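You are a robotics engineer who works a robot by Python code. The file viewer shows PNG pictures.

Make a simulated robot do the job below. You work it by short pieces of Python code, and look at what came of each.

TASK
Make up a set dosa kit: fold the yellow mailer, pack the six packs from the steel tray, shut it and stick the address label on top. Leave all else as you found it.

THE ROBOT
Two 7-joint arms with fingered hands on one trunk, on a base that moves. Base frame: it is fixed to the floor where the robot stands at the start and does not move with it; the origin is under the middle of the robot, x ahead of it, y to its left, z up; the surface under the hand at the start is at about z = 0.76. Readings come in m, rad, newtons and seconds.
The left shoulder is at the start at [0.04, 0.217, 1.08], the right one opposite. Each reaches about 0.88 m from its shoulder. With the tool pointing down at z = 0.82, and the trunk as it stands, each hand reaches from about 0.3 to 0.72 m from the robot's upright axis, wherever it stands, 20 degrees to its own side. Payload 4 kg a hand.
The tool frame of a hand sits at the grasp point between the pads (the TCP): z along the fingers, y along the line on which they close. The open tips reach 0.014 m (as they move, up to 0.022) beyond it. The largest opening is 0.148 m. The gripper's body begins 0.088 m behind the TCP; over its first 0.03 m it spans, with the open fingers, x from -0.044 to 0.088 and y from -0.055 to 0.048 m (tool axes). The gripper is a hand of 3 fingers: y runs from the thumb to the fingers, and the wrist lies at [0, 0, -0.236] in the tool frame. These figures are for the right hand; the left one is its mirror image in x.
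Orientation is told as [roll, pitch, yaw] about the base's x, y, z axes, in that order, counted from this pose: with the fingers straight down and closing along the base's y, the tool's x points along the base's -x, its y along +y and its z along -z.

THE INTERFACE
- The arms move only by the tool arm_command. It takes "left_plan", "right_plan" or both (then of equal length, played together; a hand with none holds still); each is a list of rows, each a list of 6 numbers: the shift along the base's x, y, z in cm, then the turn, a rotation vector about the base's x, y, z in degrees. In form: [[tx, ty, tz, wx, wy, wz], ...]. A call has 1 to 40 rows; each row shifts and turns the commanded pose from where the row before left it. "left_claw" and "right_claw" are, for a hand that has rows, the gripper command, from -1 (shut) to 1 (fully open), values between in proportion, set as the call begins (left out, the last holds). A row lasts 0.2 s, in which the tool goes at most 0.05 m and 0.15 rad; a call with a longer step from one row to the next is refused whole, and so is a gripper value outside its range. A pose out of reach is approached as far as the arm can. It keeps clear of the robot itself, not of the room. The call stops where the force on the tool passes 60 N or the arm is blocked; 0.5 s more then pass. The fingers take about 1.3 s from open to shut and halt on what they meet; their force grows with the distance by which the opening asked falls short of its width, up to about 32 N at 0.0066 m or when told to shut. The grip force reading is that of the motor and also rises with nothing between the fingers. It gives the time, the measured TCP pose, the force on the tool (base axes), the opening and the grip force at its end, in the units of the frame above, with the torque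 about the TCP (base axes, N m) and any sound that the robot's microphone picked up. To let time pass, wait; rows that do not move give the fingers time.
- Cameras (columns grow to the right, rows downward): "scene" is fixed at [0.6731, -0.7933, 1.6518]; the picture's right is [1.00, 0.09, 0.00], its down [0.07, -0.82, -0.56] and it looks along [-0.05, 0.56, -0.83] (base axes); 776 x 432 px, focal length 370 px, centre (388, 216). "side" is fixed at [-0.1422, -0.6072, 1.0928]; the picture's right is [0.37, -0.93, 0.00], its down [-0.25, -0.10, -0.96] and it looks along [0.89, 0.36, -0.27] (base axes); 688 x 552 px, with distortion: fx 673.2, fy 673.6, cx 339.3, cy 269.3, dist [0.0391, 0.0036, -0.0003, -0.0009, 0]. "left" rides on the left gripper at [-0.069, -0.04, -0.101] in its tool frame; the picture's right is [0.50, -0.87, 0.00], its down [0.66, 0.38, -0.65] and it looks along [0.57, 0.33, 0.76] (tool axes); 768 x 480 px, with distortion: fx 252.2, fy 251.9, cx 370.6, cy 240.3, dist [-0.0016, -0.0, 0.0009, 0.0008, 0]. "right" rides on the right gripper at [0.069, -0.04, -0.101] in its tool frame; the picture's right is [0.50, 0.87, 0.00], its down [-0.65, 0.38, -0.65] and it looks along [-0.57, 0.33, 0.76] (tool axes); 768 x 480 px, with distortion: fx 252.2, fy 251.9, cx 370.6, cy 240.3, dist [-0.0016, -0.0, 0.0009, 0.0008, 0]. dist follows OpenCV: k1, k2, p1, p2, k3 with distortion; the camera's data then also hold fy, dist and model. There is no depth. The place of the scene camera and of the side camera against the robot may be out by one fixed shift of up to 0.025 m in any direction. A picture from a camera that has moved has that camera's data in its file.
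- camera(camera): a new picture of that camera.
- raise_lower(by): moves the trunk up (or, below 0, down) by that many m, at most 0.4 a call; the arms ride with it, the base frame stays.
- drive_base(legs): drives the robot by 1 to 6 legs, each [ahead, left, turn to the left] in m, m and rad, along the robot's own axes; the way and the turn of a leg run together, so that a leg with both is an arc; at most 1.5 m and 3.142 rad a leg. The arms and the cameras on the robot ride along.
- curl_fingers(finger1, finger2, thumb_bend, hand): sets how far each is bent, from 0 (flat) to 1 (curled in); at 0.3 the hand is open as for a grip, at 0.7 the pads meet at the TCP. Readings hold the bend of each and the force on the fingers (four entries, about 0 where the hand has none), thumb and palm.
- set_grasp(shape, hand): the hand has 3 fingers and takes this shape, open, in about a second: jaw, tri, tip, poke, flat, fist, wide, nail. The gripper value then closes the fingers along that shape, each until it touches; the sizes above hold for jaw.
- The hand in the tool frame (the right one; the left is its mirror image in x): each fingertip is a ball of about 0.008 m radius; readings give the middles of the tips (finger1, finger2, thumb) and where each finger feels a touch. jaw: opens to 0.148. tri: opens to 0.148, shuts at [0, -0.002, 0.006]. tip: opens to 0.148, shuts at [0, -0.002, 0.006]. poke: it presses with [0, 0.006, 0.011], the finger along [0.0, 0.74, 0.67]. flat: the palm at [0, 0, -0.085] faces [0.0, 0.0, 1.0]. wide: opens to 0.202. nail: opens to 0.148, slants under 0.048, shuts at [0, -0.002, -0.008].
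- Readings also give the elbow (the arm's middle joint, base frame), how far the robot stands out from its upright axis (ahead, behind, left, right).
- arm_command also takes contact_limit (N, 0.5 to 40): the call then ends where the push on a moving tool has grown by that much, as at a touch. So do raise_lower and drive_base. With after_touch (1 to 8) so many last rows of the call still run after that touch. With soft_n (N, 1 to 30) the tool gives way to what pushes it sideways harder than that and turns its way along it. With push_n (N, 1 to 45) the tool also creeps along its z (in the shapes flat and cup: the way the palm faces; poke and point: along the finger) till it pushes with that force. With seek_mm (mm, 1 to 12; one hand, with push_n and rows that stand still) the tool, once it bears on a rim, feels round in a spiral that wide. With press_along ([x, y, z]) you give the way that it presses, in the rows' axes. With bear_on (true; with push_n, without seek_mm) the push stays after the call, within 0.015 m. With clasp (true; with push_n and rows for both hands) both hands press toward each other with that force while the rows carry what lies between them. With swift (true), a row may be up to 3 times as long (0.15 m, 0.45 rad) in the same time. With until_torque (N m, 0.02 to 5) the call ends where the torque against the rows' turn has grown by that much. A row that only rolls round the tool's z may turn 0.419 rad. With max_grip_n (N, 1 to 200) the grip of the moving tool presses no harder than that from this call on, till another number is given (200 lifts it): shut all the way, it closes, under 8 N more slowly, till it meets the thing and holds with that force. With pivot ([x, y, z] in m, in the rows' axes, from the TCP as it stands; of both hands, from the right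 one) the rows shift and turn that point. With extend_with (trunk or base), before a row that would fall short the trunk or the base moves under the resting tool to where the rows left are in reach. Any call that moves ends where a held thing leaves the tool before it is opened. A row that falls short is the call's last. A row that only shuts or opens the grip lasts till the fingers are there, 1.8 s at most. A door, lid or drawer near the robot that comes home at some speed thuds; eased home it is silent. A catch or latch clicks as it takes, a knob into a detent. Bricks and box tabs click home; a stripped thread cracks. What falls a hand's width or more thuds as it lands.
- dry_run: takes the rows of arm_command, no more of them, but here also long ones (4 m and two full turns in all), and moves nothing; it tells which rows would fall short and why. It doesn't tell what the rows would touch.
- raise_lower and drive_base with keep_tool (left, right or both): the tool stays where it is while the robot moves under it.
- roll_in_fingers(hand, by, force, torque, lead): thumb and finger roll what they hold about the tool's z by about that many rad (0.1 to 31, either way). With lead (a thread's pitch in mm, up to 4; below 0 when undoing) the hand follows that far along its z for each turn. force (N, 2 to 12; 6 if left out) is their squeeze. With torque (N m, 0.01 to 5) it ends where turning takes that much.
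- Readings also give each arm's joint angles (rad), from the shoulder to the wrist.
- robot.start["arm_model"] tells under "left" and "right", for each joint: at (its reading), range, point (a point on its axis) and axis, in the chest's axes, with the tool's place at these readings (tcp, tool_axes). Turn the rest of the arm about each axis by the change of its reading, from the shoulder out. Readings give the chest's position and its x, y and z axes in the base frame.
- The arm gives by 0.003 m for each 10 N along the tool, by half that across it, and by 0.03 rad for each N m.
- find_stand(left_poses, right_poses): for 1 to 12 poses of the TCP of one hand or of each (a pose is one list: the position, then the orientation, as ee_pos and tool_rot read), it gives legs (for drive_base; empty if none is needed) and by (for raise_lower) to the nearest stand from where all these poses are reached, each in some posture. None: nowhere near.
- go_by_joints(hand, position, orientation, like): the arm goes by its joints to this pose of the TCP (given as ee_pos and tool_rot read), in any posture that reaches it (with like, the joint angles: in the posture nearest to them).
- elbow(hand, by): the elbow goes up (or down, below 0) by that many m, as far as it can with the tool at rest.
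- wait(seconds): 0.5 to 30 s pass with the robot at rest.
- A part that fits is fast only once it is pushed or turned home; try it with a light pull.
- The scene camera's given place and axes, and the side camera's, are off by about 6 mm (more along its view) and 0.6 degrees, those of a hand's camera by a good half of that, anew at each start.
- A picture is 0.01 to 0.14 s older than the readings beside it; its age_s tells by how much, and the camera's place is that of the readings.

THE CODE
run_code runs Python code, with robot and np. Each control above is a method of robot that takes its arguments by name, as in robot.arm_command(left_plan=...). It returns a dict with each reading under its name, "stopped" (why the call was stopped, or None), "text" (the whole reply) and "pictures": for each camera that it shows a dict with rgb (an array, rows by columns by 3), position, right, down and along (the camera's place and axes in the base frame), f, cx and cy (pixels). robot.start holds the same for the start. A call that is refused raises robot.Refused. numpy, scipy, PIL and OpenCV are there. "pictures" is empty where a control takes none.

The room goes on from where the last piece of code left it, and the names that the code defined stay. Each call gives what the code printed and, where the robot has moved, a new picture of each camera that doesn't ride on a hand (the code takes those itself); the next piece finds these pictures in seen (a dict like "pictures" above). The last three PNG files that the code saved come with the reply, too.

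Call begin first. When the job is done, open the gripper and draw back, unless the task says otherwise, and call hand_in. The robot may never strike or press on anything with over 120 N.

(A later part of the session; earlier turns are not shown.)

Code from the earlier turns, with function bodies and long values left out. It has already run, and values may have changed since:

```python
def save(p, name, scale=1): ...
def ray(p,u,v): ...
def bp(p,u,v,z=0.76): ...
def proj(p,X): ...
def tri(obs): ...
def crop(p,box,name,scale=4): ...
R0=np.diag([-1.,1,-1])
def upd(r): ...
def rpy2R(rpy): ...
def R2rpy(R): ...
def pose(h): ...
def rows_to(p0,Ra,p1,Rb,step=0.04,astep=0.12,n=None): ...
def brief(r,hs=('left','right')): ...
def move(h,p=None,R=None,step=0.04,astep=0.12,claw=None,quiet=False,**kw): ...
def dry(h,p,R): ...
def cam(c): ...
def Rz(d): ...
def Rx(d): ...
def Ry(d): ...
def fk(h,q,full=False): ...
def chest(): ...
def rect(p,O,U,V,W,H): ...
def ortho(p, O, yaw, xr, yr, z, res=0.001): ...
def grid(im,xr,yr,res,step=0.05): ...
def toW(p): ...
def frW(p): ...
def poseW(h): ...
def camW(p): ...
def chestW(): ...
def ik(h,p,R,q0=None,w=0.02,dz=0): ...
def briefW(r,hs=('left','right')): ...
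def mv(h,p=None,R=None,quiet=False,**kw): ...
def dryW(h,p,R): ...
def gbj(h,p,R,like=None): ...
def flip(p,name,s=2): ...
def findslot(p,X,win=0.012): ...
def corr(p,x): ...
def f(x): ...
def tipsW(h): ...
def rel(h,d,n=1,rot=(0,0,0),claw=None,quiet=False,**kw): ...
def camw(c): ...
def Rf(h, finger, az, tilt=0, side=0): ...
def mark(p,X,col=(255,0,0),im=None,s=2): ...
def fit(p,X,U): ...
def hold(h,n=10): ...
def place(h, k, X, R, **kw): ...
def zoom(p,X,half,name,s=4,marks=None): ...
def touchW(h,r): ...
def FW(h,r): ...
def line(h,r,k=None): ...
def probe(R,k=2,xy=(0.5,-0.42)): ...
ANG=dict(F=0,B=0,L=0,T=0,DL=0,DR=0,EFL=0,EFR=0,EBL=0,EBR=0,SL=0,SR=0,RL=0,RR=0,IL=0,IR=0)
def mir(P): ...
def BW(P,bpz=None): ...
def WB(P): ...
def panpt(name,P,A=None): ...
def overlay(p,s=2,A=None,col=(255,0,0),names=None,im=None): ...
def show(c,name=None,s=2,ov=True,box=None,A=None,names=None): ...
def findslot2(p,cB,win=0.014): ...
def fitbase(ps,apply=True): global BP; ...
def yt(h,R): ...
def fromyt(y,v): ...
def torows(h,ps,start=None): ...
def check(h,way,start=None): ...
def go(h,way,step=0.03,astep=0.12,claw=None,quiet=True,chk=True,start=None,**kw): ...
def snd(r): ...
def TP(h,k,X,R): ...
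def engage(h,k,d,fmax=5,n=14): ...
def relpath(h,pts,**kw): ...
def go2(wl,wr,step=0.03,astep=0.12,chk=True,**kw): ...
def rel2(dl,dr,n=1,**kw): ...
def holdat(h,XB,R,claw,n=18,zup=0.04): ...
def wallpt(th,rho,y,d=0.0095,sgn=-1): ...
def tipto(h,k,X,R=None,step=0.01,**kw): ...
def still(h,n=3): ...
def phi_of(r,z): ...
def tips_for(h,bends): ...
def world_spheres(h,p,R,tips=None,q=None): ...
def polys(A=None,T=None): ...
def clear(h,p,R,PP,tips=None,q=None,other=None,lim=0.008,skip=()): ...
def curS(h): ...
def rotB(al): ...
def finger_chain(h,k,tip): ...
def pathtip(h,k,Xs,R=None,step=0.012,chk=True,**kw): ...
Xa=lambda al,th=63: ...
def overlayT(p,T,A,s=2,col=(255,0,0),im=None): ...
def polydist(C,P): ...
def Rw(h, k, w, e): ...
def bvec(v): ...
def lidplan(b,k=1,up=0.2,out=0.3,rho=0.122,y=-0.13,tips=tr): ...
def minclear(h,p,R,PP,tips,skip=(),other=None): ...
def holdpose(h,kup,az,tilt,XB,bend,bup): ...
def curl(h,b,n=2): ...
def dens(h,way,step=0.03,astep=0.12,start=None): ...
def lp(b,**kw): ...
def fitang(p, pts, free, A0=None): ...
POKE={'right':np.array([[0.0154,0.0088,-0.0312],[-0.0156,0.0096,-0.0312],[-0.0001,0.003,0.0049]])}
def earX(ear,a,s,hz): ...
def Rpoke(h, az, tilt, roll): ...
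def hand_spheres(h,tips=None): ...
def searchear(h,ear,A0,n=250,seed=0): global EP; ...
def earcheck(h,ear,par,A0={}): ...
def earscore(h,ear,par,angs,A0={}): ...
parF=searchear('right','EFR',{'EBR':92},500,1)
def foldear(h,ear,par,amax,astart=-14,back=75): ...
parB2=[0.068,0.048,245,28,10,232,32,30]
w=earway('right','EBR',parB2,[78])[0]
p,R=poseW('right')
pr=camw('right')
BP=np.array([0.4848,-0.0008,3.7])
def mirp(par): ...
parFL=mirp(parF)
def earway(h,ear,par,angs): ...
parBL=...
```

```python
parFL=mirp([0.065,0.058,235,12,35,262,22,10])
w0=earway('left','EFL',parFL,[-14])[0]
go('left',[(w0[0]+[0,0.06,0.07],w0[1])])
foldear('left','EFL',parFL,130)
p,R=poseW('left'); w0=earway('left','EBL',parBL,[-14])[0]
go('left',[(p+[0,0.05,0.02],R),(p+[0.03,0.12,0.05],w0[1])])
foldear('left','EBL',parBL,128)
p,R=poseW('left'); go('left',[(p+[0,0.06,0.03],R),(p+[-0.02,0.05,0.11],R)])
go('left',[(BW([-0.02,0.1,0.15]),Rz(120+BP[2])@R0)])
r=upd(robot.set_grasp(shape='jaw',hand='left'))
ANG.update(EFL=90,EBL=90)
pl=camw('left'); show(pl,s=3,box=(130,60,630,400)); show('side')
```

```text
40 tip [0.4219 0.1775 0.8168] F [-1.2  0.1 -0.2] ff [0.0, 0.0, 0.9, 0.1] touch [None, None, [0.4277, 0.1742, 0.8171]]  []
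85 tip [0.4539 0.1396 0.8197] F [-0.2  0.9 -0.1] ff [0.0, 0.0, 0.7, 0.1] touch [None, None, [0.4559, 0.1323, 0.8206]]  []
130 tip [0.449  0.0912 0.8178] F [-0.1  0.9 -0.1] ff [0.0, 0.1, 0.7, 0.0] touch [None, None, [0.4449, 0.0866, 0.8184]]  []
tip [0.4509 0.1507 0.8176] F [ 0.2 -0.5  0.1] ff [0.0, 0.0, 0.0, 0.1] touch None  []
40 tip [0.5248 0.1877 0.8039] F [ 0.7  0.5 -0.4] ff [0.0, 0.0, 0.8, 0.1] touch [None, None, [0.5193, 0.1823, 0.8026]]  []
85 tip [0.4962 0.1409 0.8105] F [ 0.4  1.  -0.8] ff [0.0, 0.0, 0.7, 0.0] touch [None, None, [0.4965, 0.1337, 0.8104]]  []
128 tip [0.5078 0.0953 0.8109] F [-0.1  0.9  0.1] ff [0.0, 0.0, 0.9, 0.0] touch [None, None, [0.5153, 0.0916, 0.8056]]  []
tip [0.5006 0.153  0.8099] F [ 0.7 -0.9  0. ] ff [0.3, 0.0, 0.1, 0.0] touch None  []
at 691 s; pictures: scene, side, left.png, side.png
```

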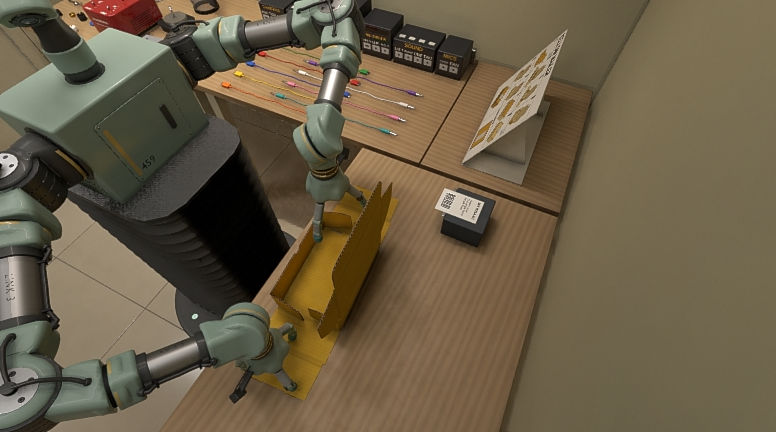

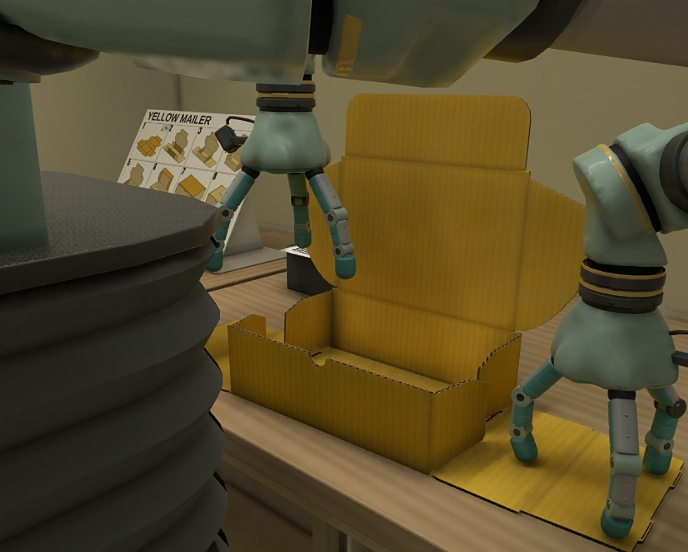

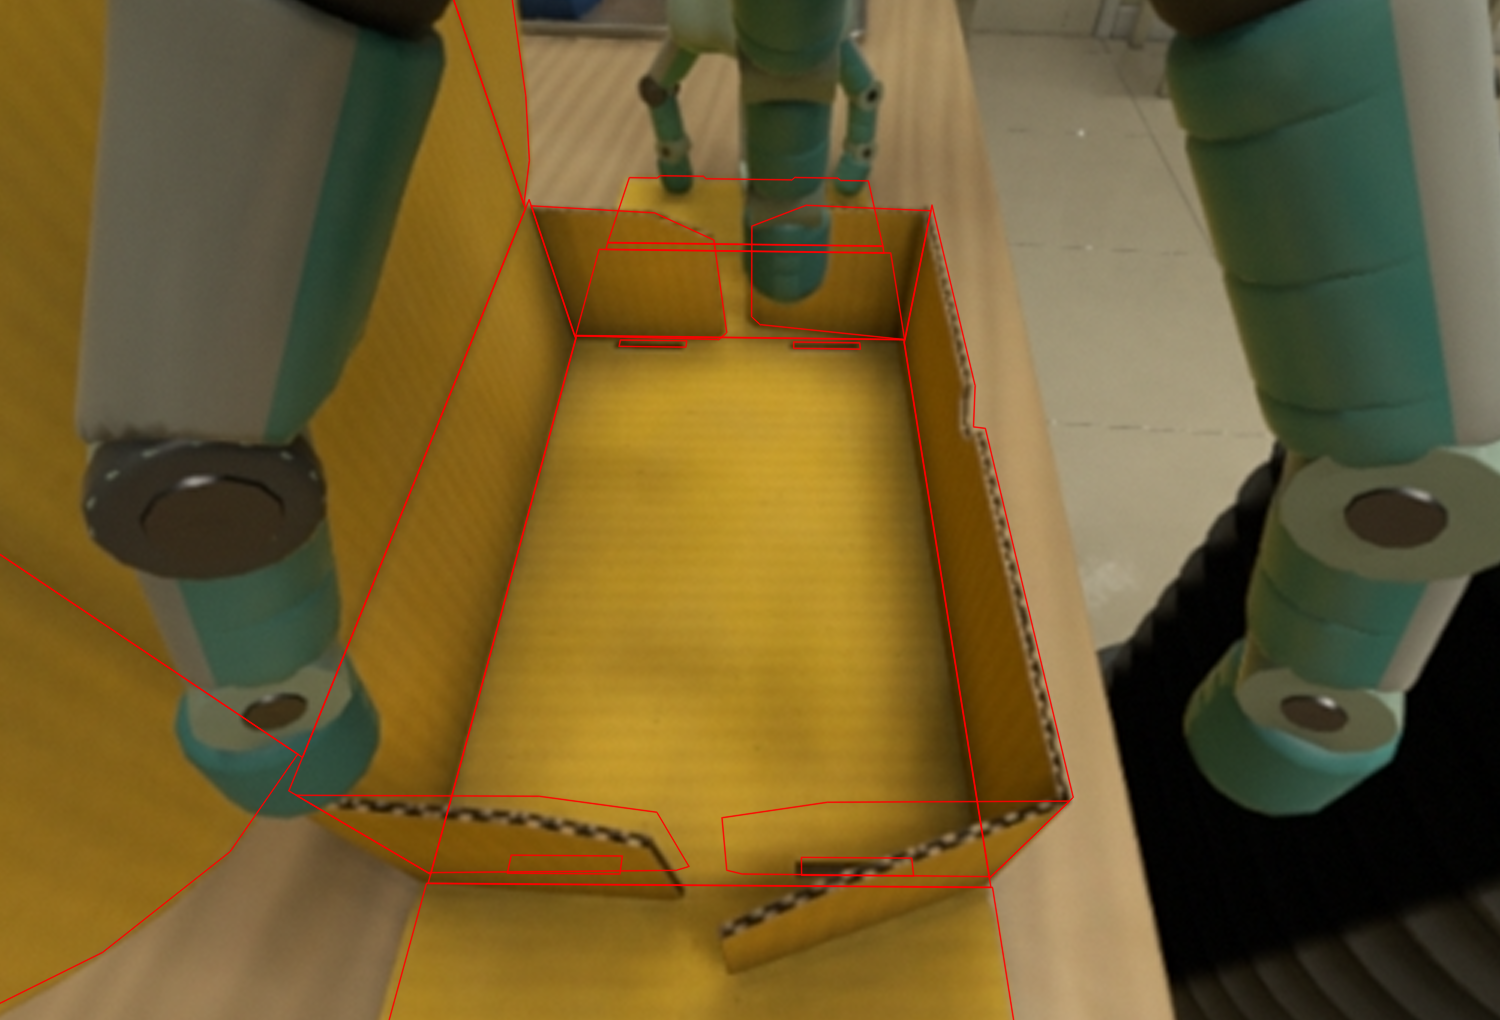

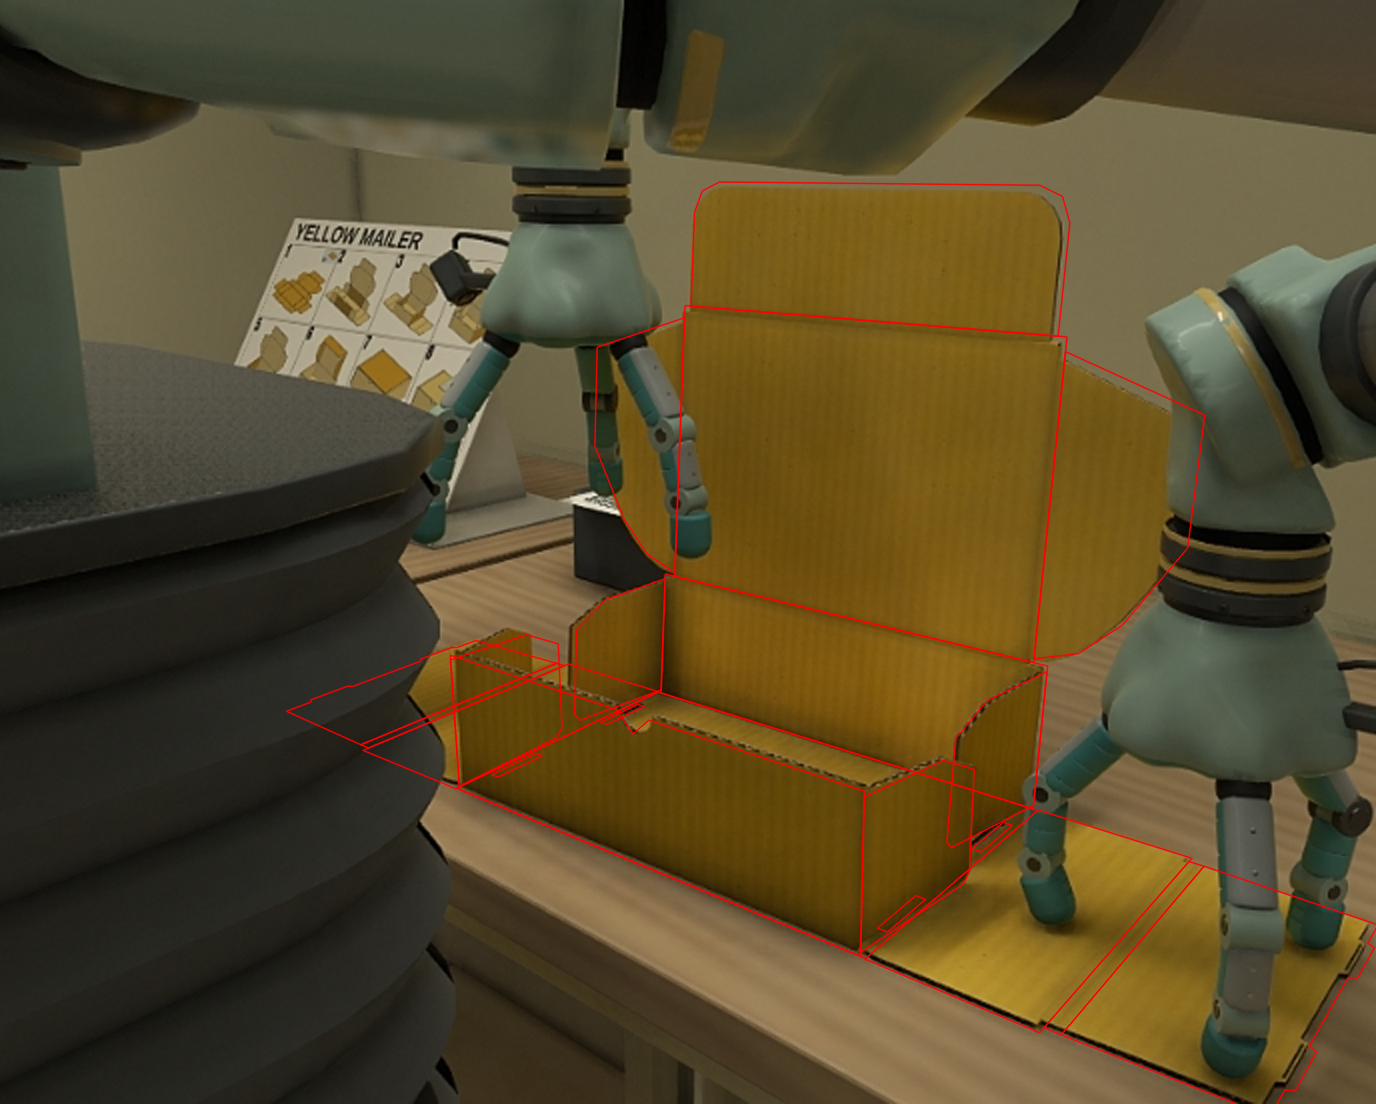

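```python
ANG.update(EFL=70,EBL=85,B=87)
parBL2=dict(k=[(70,115,18,-25,0.066,0.058),(135,135,20,-35,0.066,0.058)])
def earcheck(h,ear,par,A0={},angs=(-12,20,50,80,110,132),rest=0):
    q=None
    for a in angs:
        p,R=earway(h,ear,par,[a])[0]; q,e1,e2=ik(h,p,R,q)
        print(a,round(e1,3),q.round(1),round(yt(h,R)[0]),clear(h,p,R,polys({**A0,ear:max(a,rest)}),POKE[h],q,lim=0.015,skip=[('f2tip',ear),('f2dist',ear)]))
earcheck('left','EBL',parBL2,{},(76,90,105,120,134),85); earcheck('left','EFL',parFL,{'EBL':91},(60,80,100,120,134),70)
```

```text
76 0.0 [ 1.5  0.8 -1.8  1.9 -2.   1.2  2.5] 185 f1mid/DL 6, f1prox/DL 13
90 0.0 [ 1.5  0.7 -1.8  1.9 -2.1  1.2  2.6] 187 f1mid/DL 11, f1mid/L 12
105 0.0 [ 1.5  0.7 -1.8  1.9 -2.2  1.2  2.7] 189 f1mid/L 12, f1mid/DL 14
120 0.0 [ 1.5  0.6 -1.8  1.9 -2.2  1.2  2.8] 191 f1mid/L 8
134 0.0 [ 1.5  0.6 -1.8  1.9 -2.3  1.2  2.9] 194 f1mid/L 1, f1prox/L 9
60 0.0 [ 1.5  0.9 -1.8  2.1 -2.1  1.2  2.6] 183 
80 0.0 [ 1.5  0.8 -1.8  2.  -2.1  1.2  2.5] 182 f0dist/EFL 13, f0mid/EFL 14
100 0.0 [ 1.5  0.8 -1.8  2.  -2.1  1.2  2.5] 182 f0dist/EFL 10, f0mid/EFL 13
120 0.0 [ 1.5  0.7 -1.8  2.  -2.1  1.2  2.6] 182 f0dist/EFL 11, f0tip/EFL 13
134 0.0 [ 1.4  0.7 -1.7  2.  -2.1  1.2  2.6] 182 f0dist/EFL 11, f0tip/EFL 12, f0mid/F 14
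at 691 s; pictures: none, as the robot has not moved
```

```python
parBL2=dict(k=[(70,120,24,-45,0.066,0.056),(135,145,26,-65,0.066,0.056)])
earcheck('left','EBL',parBL2,{},(76,90,105,120,134),85)
```

```text
76 0.0 [ 1.5  0.8 -1.8  1.9 -2.1  1.1  2.3] 169 f0mid/EFL 8, f0dist/EFL 13
90 0.0 [ 1.5  0.8 -1.8  2.  -2.2  1.1  2.4] 170 f0mid/EFL 6, f0dist/EFL 10
105 0.0 [ 1.5  0.7 -1.8  2.  -2.4  1.1  2.5] 171 
120 0.0 [ 1.5  0.7 -1.8  2.  -2.4  1.2  2.6] 173 
134 0.0 [ 1.5  0.6 -1.8  2.  -2.5  1.2  2.7] 174
at 691 s; pictures: none, as the robot has not moved
```

```python
def refold(h,ear,par,a0,amax,back=80):
    w=earway(h,ear,par,[a0])[0]
    go(h,[(w[0]+[0,0,0.06],w[1]),w],step=0.02)
    r=go(h,earway(h,ear,par,np.linspace(a0,amax,10)[1:]),step=0.01); r=still(h,2); line(h,r,2)
    r=go(h,earway(h,ear,par,np.linspace(amax,back,6)[1:]),step=0.012,chk=False); line(h,r,2)
    r=rel(h,[0,0,0.06],n=4,quiet=True)
r=upd(robot.set_grasp(shape='poke',hand='left'))
refold('left','EBL',parBL2,76,133)
refold('left','EFL',parFL,58,132)
go('left',[(BW([-0.02,0.1,0.15]),Rz(120+BP[2])@R0)])
r=upd(robot.set_grasp(shape='jaw',hand='left'))
ANG.update(EFL=90,EBL=90)
pl=camw('left'); show(pl,s=3,box=(130,60,630,400))
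```

```text
tip [0.5127 0.0884 0.8184] F [-0.6  0.6  0.3] ff [0.0, 0.1, 0.9, 0.0] touch [None, None, [0.5206, 0.0846, 0.8124]]  []
tip [0.4998 0.1501 0.8171] F [-1.  -0.3 -0.1] ff [0.1, 0.0, 0.0, 0.0] touch None  []
tip [0.4488 0.0896 0.8189] F [ 0.5  1.7 -0.2] ff [0.0, 0.0, 0.9, 0.1] touch [None, None, [0.4448, 0.0837, 0.8177]]  []
tip [0.4517 0.1437 0.8187] F [-0.6  0.7  0.4] ff [0.0, 0.0, 0.1, 0.1] touch None  []
at 715 s; pictures: scene, side, left.png
```

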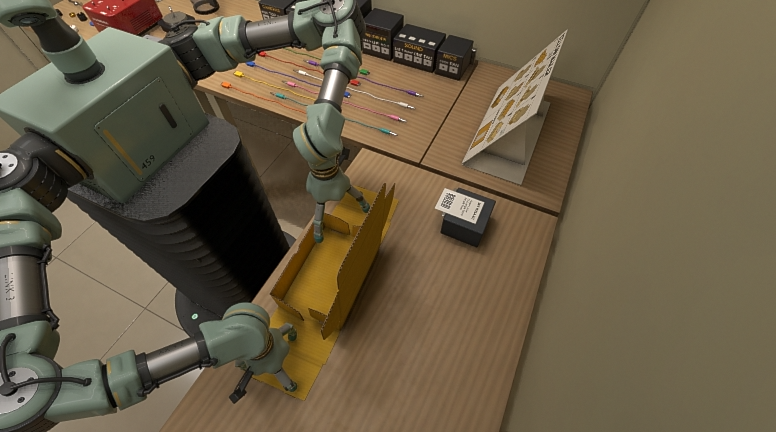

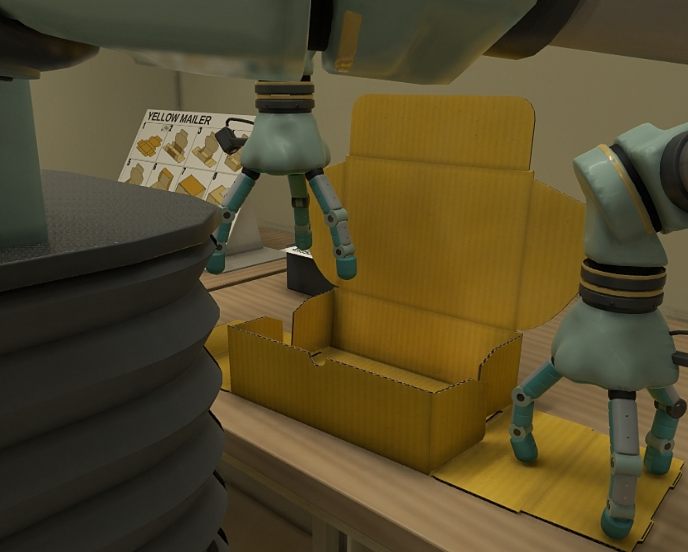

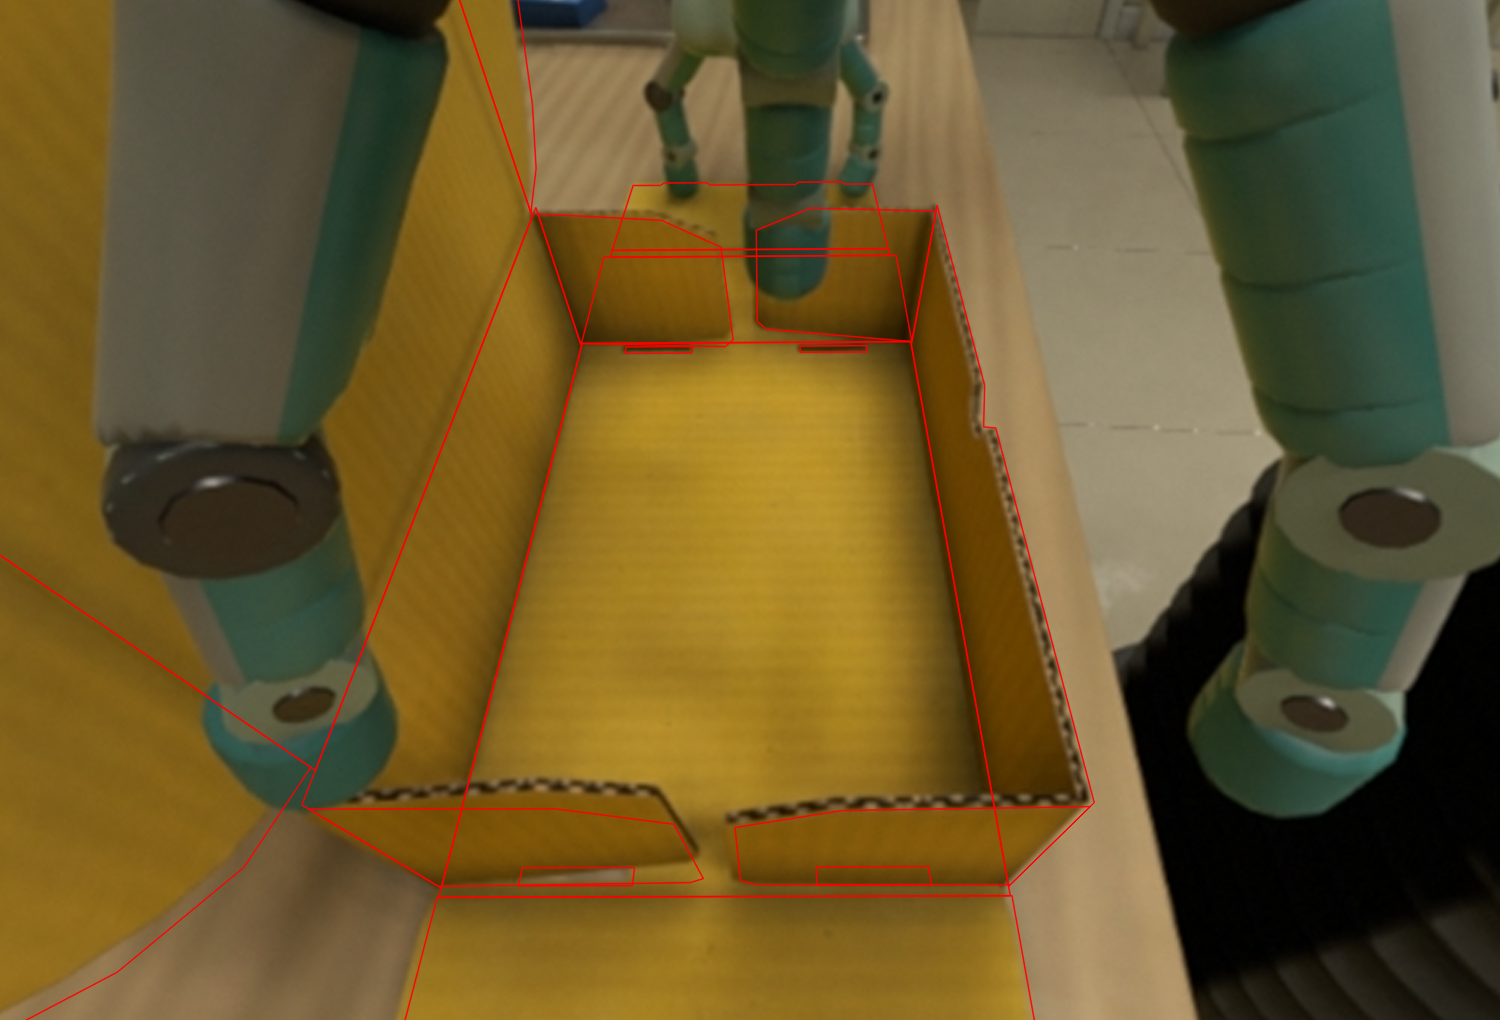

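```python
ANG.update(EFL=90,EBL=94,B=85,F=90)
go('left',[(BW([-0.005,0.045,0.13]),None)],claw=-0.2)
holdat('left',(-0.005,0.045),Rz(120+BP[2])@R0,-0.2,n=24,zup=0.085)
rel('right',[0,0,0.11],n=6,quiet=True)
r=upd(robot.set_grasp(shape='poke',hand='right'))
parFR=[0.065,0.058,235,12,35,262,22,10]
p,R=earway('right','EFR',parFR,[131])[0]; print(clear('right',p,R,{},other=curS('left'),lim=0.03))
```

```text
tip [[0.4426, 0.0593, 0.7719], [0.4789, 0.0058, 0.7717], [0.5071, 0.063, 0.7719]] F [-2.2  1.7 20. ] ff [14.1, 9.4, 3.4, 0.0] touch [[0.442, 0.0578, 0.7623], [0.4805, 0.0061, 0.7635], [0.5092, 0.0634, 0.7625]]  []
at 727 s; pictures: scene, side
```

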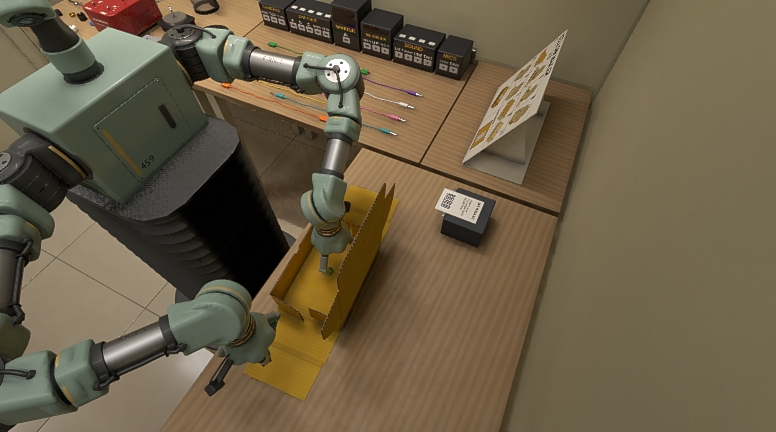

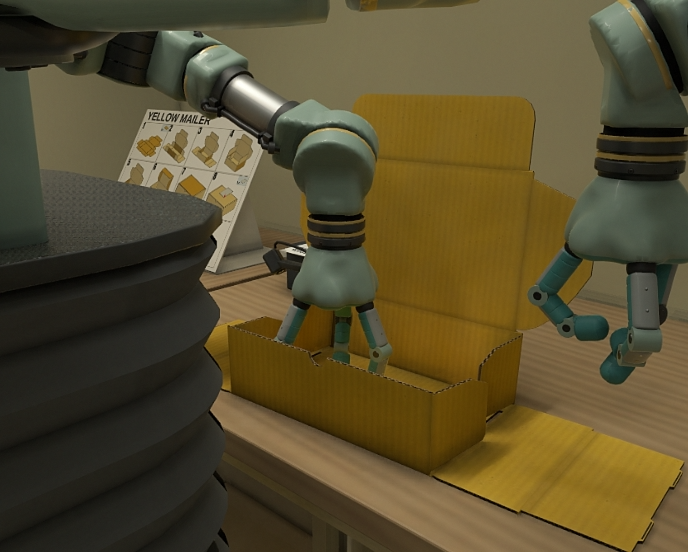

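```python
refold('right','EFR',parFR,72,131)
Rn=Rf('right',2,270+BP[2],tilt=25)
X0=BW([0.0,-0.2875-0.014,0])
go('right',[(poseW('right')[0]+[0,-0.1,0],None),TP('right',2,X0+[0,0,0.04],Rn)])
ANG['EFR']=90
pr=camw('right'); pl=camw('left'); fitbase([pl],apply=False); show(pr); show(pl)
```

```text
tip [ 0.4622 -0.0956  0.8166] F [ 0.2 -1.  -0.1] ff [0.0, 0.0, 0.6, 0.0] touch [None, None, [0.458, -0.0902, 0.8157]]  []
tip [ 0.4709 -0.1501  0.8172] F [0.5 0.4 0.9] ff [0.0, 0.0, 0.0, 0.1] touch None  []
base [0.4861 0.0004 3.8171] slots [2, 3] res mm 0.0
at 739 s; pictures: scene, side, right.png, left.png
```

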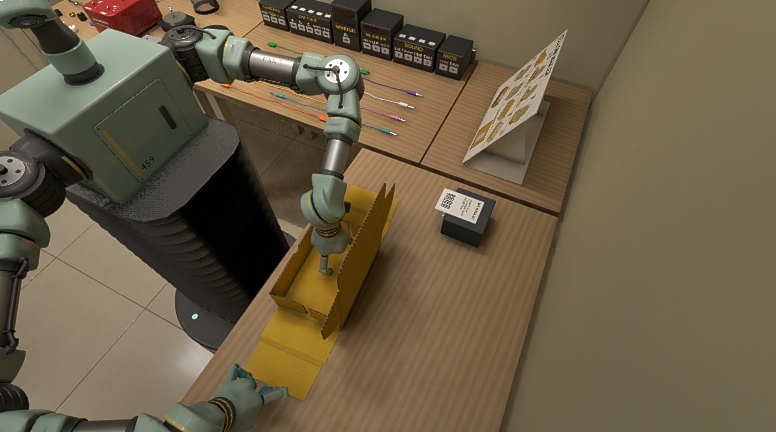

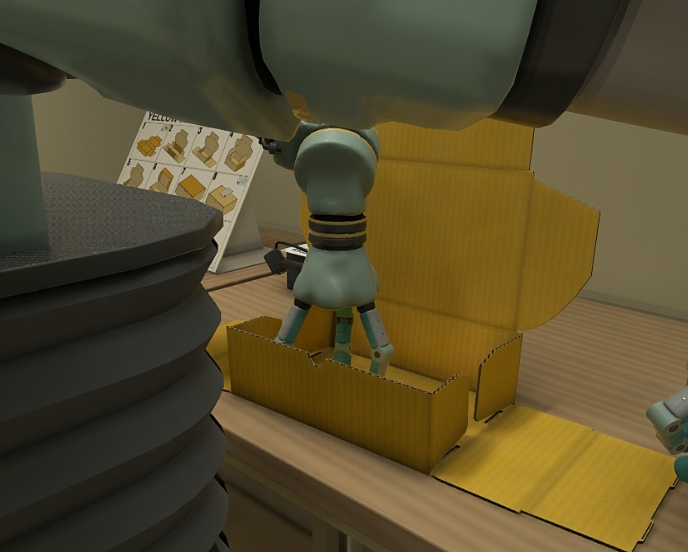

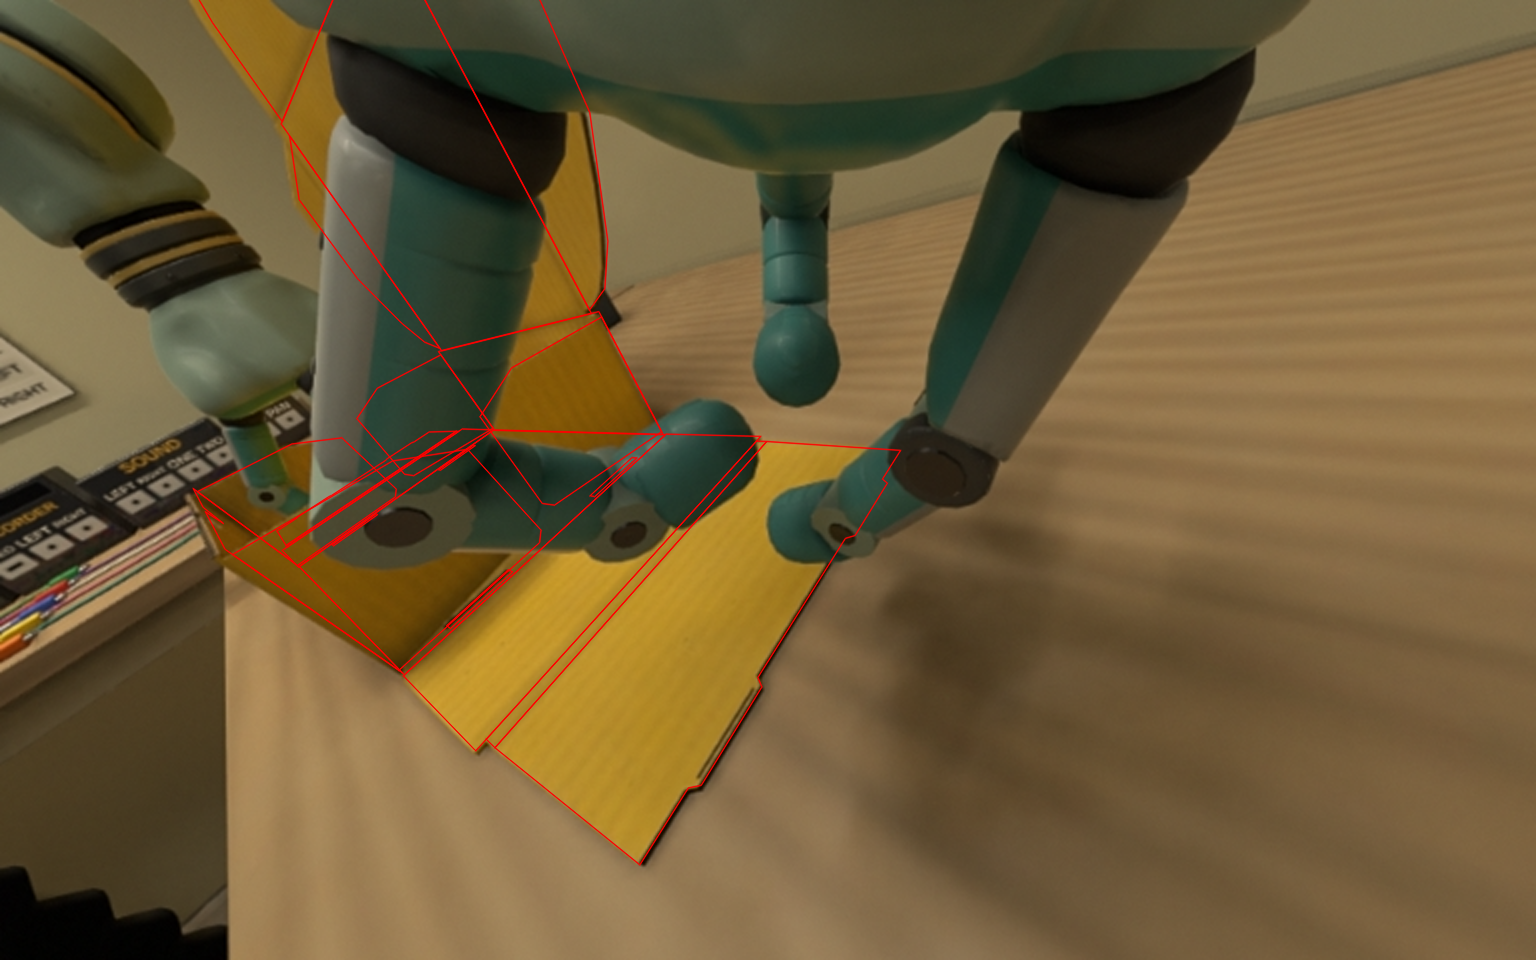

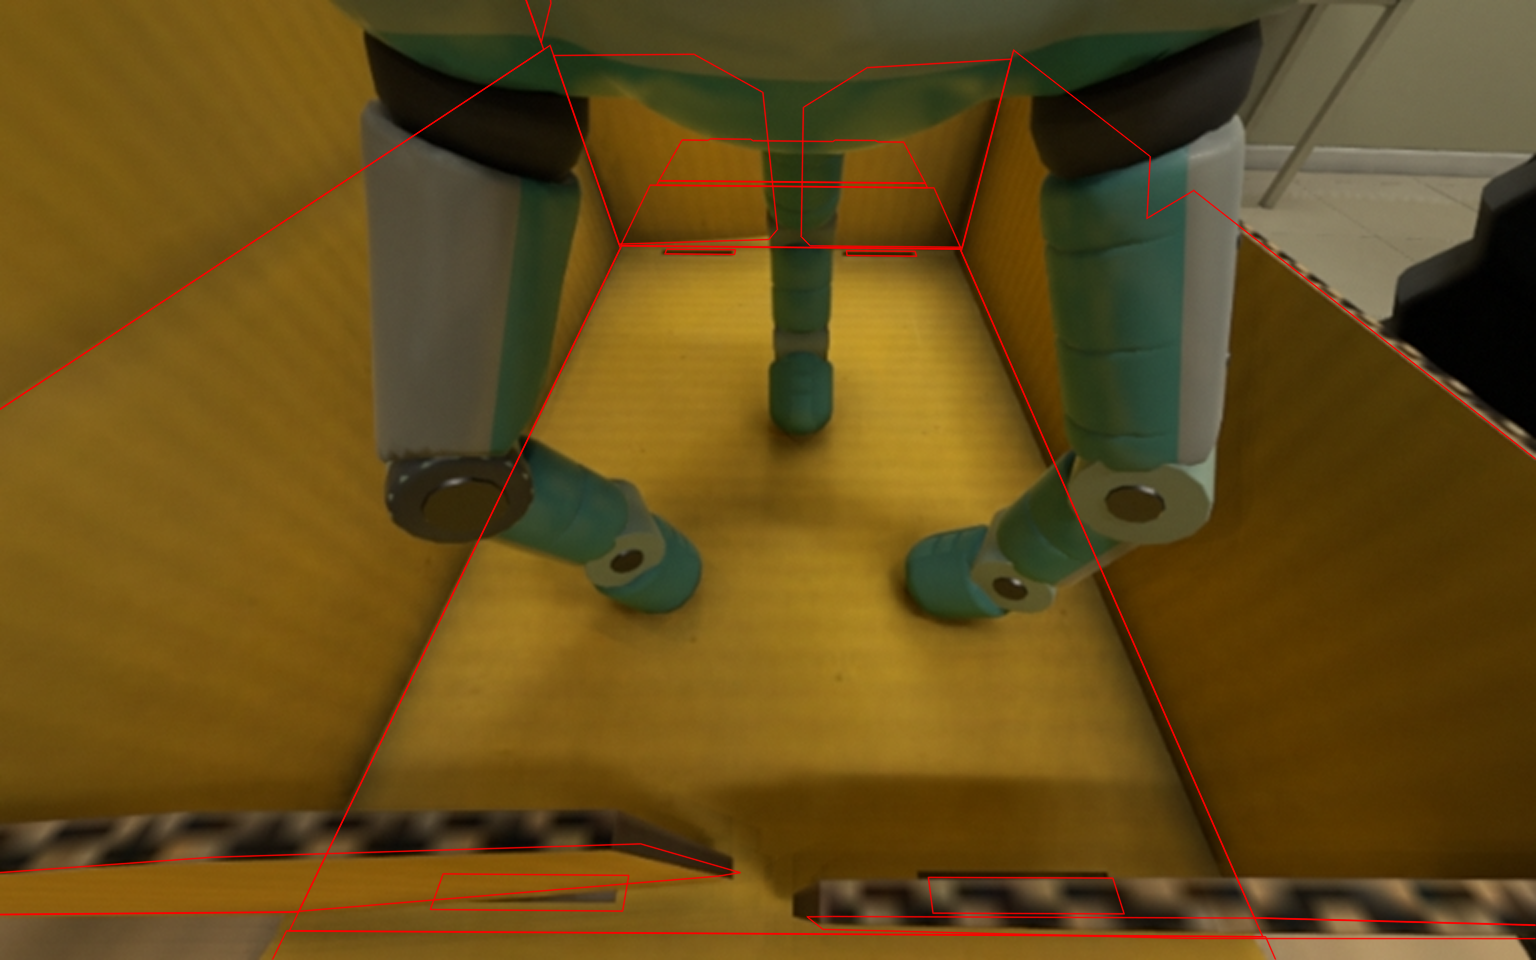

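```python
BP=np.array([0.4853,-0.0003,3.75]); ANG['EFR']=95
def nail_engage(h,sy,R,gap=0.012,fmax=4.0):
    X0=BW([0.0,sy*(0.2875+gap),0]); d=bvec([0,-sy,0])
    go(h,[TP(h,2,X0+[0,0,0.014],R)],step=0.01)
    r=rel(h,[0,0,-0.012],n=12,contact_limit=1.5,quiet=True); line(h,r,2)
    for i in range(16):
        r=rel(h,d*0.0012,n=1,quiet=True); F=FW(h,r); print('  ',WB(tipsW(h)[2]).round(4),F.round(1),end='')
        if -F@d-0.3*max(0,F[2])>fmax-1: print(); return True
        print()
    return False
def flaparc(sy,b0,b1,n,L0=0.157):
    def P(b):
        L=L0-0.16*(1-np.cos(np.radians(b*0.45))); t=np.radians(b); return bvec([0,sy*L*np.cos(t),L*np.sin(t)])
    return [P(b)-P(b0) for b in np.linspace(b0,b1,n+1)[1:]]
ok=nail_engage('right',-1,Rn)
if ok:
    r=relpath('right',flaparc(-1,0,30,10)); line('right',r,2)
```

```text
tip [ 0.5032 -0.2994  0.7681] F [-0.1 -0.   0. ] ff [0.0, 0.0, 0.3, 0.2] touch [None, None, [0.5035, -0.2987, 0.7601]] stop []
   [-0.0032 -0.2981  0.0078] [-0.3  0.2 -0.4]
   [-0.0009 -0.2968  0.0062] [ 0.2 -0.9  1.9]
   [-0.0003 -0.2958  0.0073] [-2.  -0.6  2.3]
   [-0.0001 -0.2952  0.0073] [-0.6 -1.6  3.1]
   [ 0.0004 -0.2945  0.0086] [ 1.5 -2.2  4.1]
   [ 0.0004 -0.2947  0.0088] [-0.8 -3.6  3. ]
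   [ 0.     -0.2931  0.0079] [-0.7 -4.4  4.6]
   [-0.0013 -0.2941  0.0069] [ 1.3 -6.6  4.6]
tip [ 0.5034 -0.2638  0.8443] F [-0.1  0.2 -0.9] ff [0.0, 0.0, 0.1, 0.0] touch None  []
at 750 s; pictures: scene, side
```

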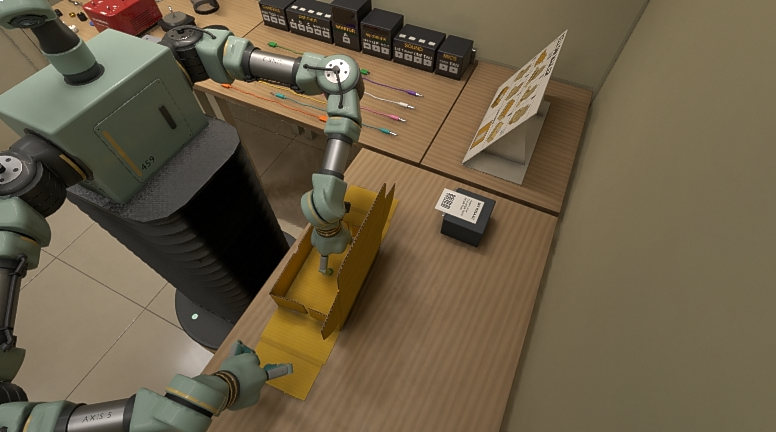

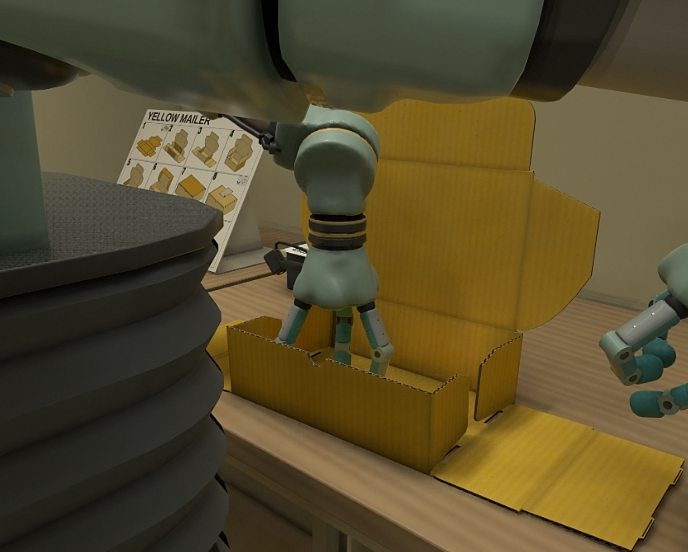

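```python
Ru=Rf('right',2,270+BP[2],tilt=42)
go('right',[TP('right',2,BW([-0.04,-0.325,0.05]),Ru)])
rel('left',[0,0,0.11],n=6,quiet=True)
def pinchfront(h,y,z=0.058):
    R=Rz(90+BP[2])@R0
    go(h,[(BW([-0.0845-0.003,y,0.125]),R)],claw=-0.4)
    go(h,[(BW([-0.0845-0.003,y,z+0.006]),R)],step=0.015)
    r=rel(h,[0,0,0],n=1,claw=-1,max_grip_n=12,quiet=True); r=still(h); line(h,r); print(r[h+'_grip_width'],r[h+'_gripper_force'])
pinchfront('left',-0.07)
P0=WB(poseW('left')[0]); RL0=poseW('left')[1]
def tipway(als): return [(BW(rotB(a)(P0)),Rz(BP[2])@Ry(a)@Rz(-BP[2])@RL0) for a in als]
r=go('left',tipway([3,6,9,13]),step=0.006); line('left',r)
```

```text
tip [[0.3976, -0.0707, 0.8213], [0.3979, -0.0823, 0.8203], [0.4114, -0.0749, 0.8199]] F [-0.1  0.1 -0.1] ff [11.5, 11.0, 13.5, 0.0] touch [[0.4018, -0.0725, 0.8212], [0.4009, -0.0795, 0.8211], [0.4069, -0.076, 0.8202]]  []
0.0012 12.1
tip [[0.4154, -0.07, 0.8577], [0.4162, -0.0811, 0.8581], [0.4284, -0.0742, 0.8533]] F [-0.2  0.  -0.3] ff [13.0, 12.6, 13.1, 0.0] touch [[0.4178, -0.0729, 0.8567], [0.419, -0.0782, 0.8572], [0.4243, -0.0743, 0.854]]  []
at 763 s; pictures: scene, side
```

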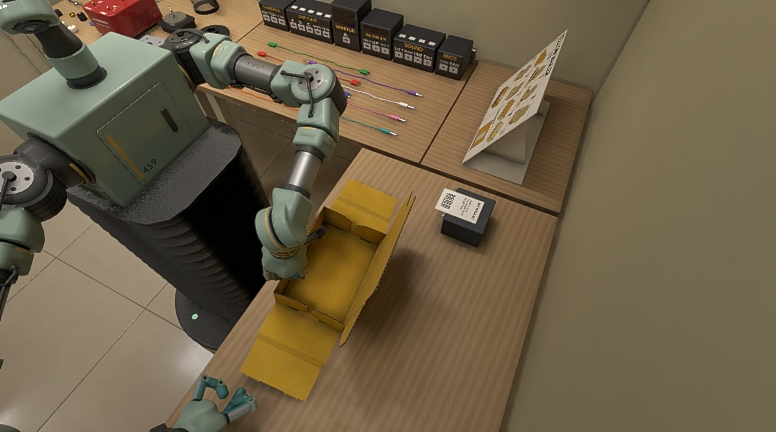

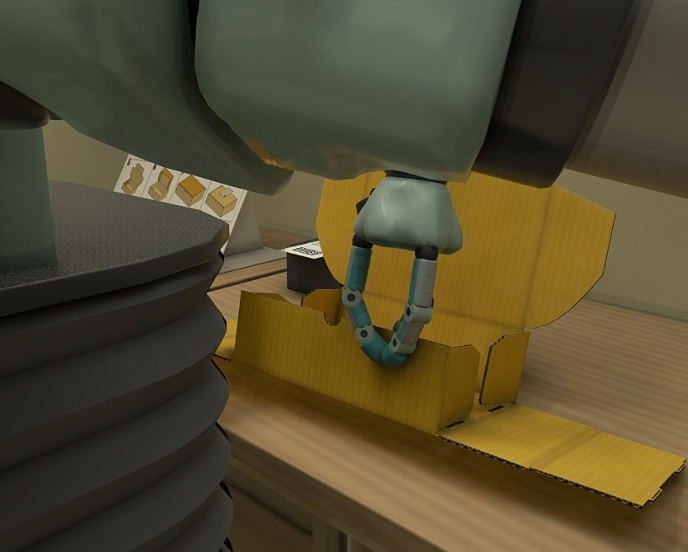

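```python
Xu=BW([-0.04,-0.264,0.0105])
PP=polys({},rotB(13)); print(clear('right',*TP('right',2,Xu,Ru),PP,lim=0.012))
r=go('right',[TP('right',2,Xu+bvec([0,-0.045,0.004]),Ru)])
r=go('right',[TP('right',2,Xu+bvec([0,-0.04,0.0]),Ru)]); print(WB(tipsW('right')[2]))
r=go('right',[TP('right',2,Xu,Ru)],step=0.004,contact_limit=3); line('right',r,2)
show('right',ov=False)
```

```text
f0dist/IR 2, f0tip/IR 3, f2dist/table 3, f2tip/table 3, f2mid/table 4, f2mid/IR 5, f0mid/IR 7
[-0.0398 -0.3043  0.0114]
tip [ 0.4613 -0.266   0.7713] F [-0.6 -0.7  0.5] ff [0.3, 0.1, 0.0, 0.0] touch None  []
at 768 s; pictures: scene, side, right.png
```

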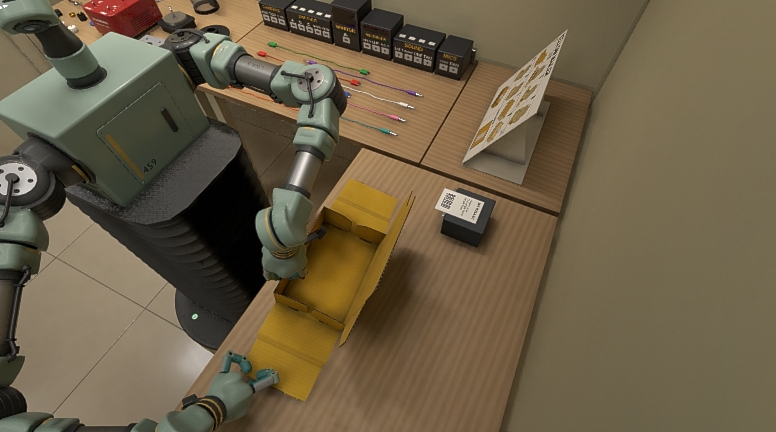

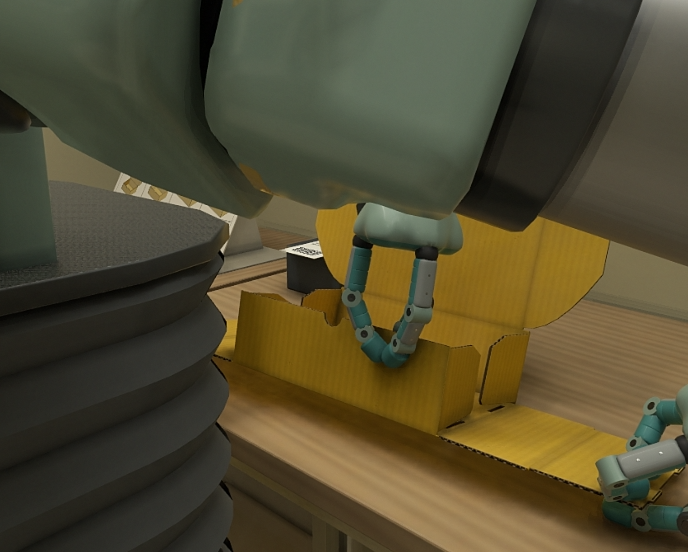

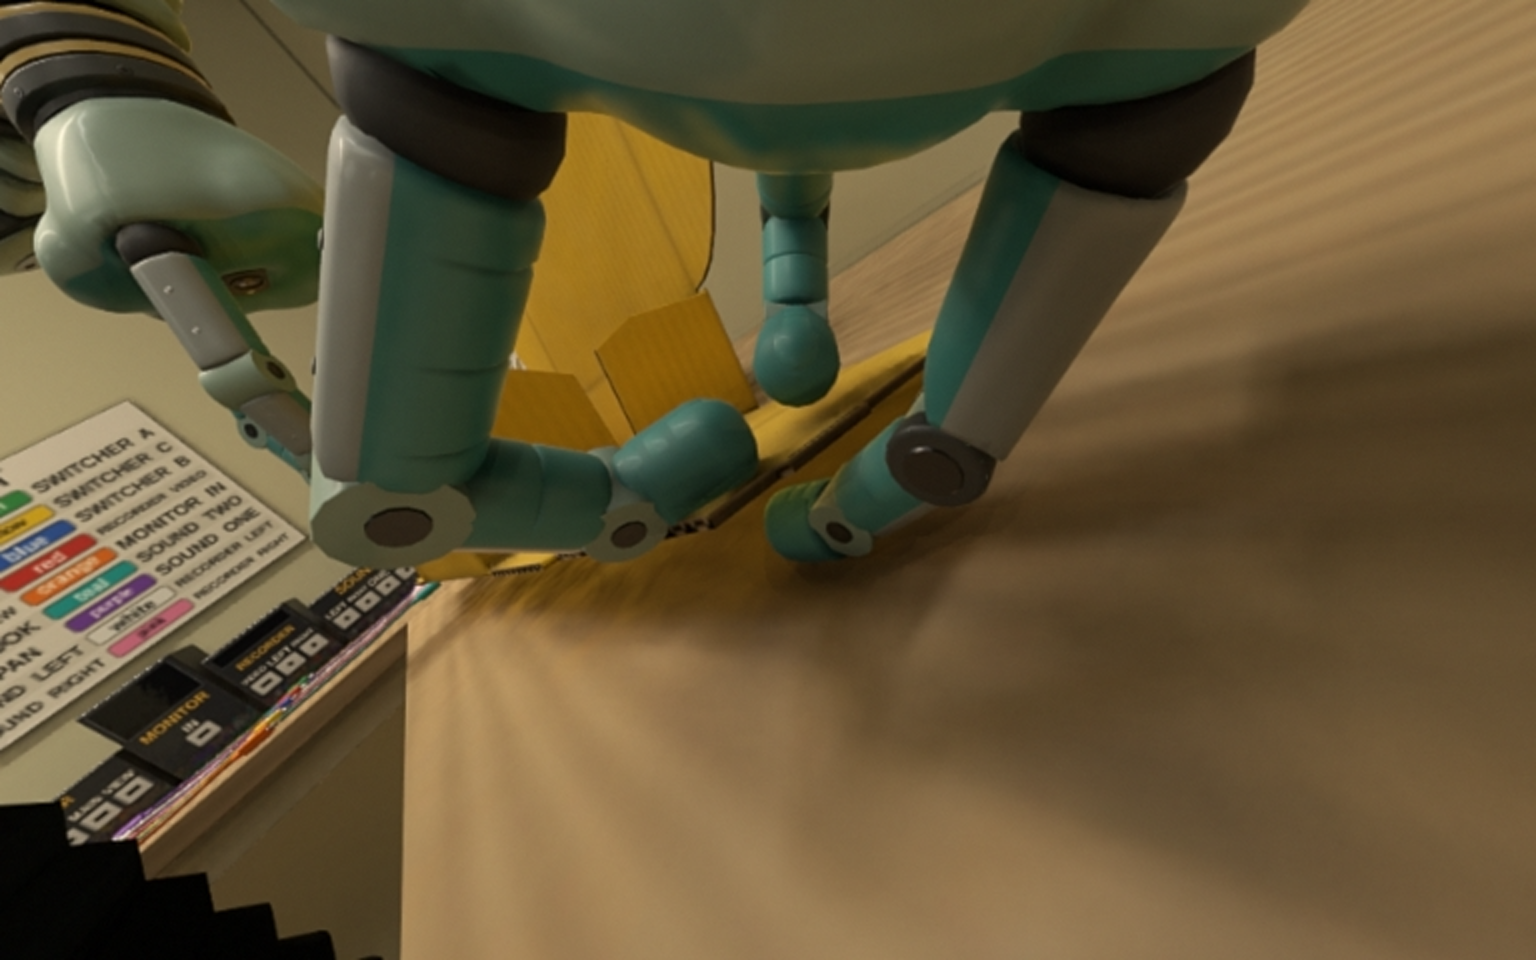

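```python
r=go('left',tipway([9,6,3,0]),step=0.006); line('left',r); line('right',r,2)
rel('left',[0,0,0],claw=-0.4,max_grip_n=200,quiet=True)
rel('left',[0,0,0.065],n=4,quiet=True)
go('left',[(BW([-0.005,0.045,0.13]),Rz(120+BP[2])@R0)],claw=-0.2)
pl=camw('left'); fitbase([pl],apply=False)
holdat('left',(-0.005,0.045),Rz(120+BP[2])@R0,-0.2,n=26,zup=0.085)
pl=camw('left'); fitbase([pl]); r=still('right'); line('right',r,2)
show('side',A=dict(SR=7)); show(pl,A=dict(SR=7))
```

```text
tip [[0.3984, -0.0713, 0.8209], [0.3992, -0.0824, 0.8213], [0.4121, -0.0755, 0.8195]] F [ 0.4 -0.2 -0.2] ff [13.8, 0.1, 13.4, 0.1] touch [[0.401, -0.0739, 0.8205], None, [0.4072, -0.0759, 0.8196]]  []
tip [ 0.4615 -0.2659  0.7711] F [ 1.1  0.5 -0.5] ff [0.1, 0.0, 0.5, 0.0] touch [None, None, [0.462, -0.2655, 0.7783]]  []
too few slots [(2, array([ 0.5397, -0.1191,  0.761 ]))]
tip [[0.4408, 0.0595, 0.7728], [0.476, 0.0077, 0.7734], [0.5059, 0.0644, 0.7715]] F [-2.   1.4 19. ] ff [14.7, 10.3, 1.6, 0.0] touch [[0.4394, 0.0601, 0.7639], [0.4775, 0.0072, 0.7632], [0.507, 0.0667, 0.7634]]  []
base [0.4853 0.0018 4.221 ] slots [2, 3] res mm 0.1
tip [ 0.4616 -0.2668  0.7704] F [ 0.2 -0.2 -0.4] ff [0.0, 0.0, 0.4, 0.0] touch [None, None, [0.4611, -0.2649, 0.7781]]  []
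at 781 s; pictures: scene, side, side.png, left.png
```

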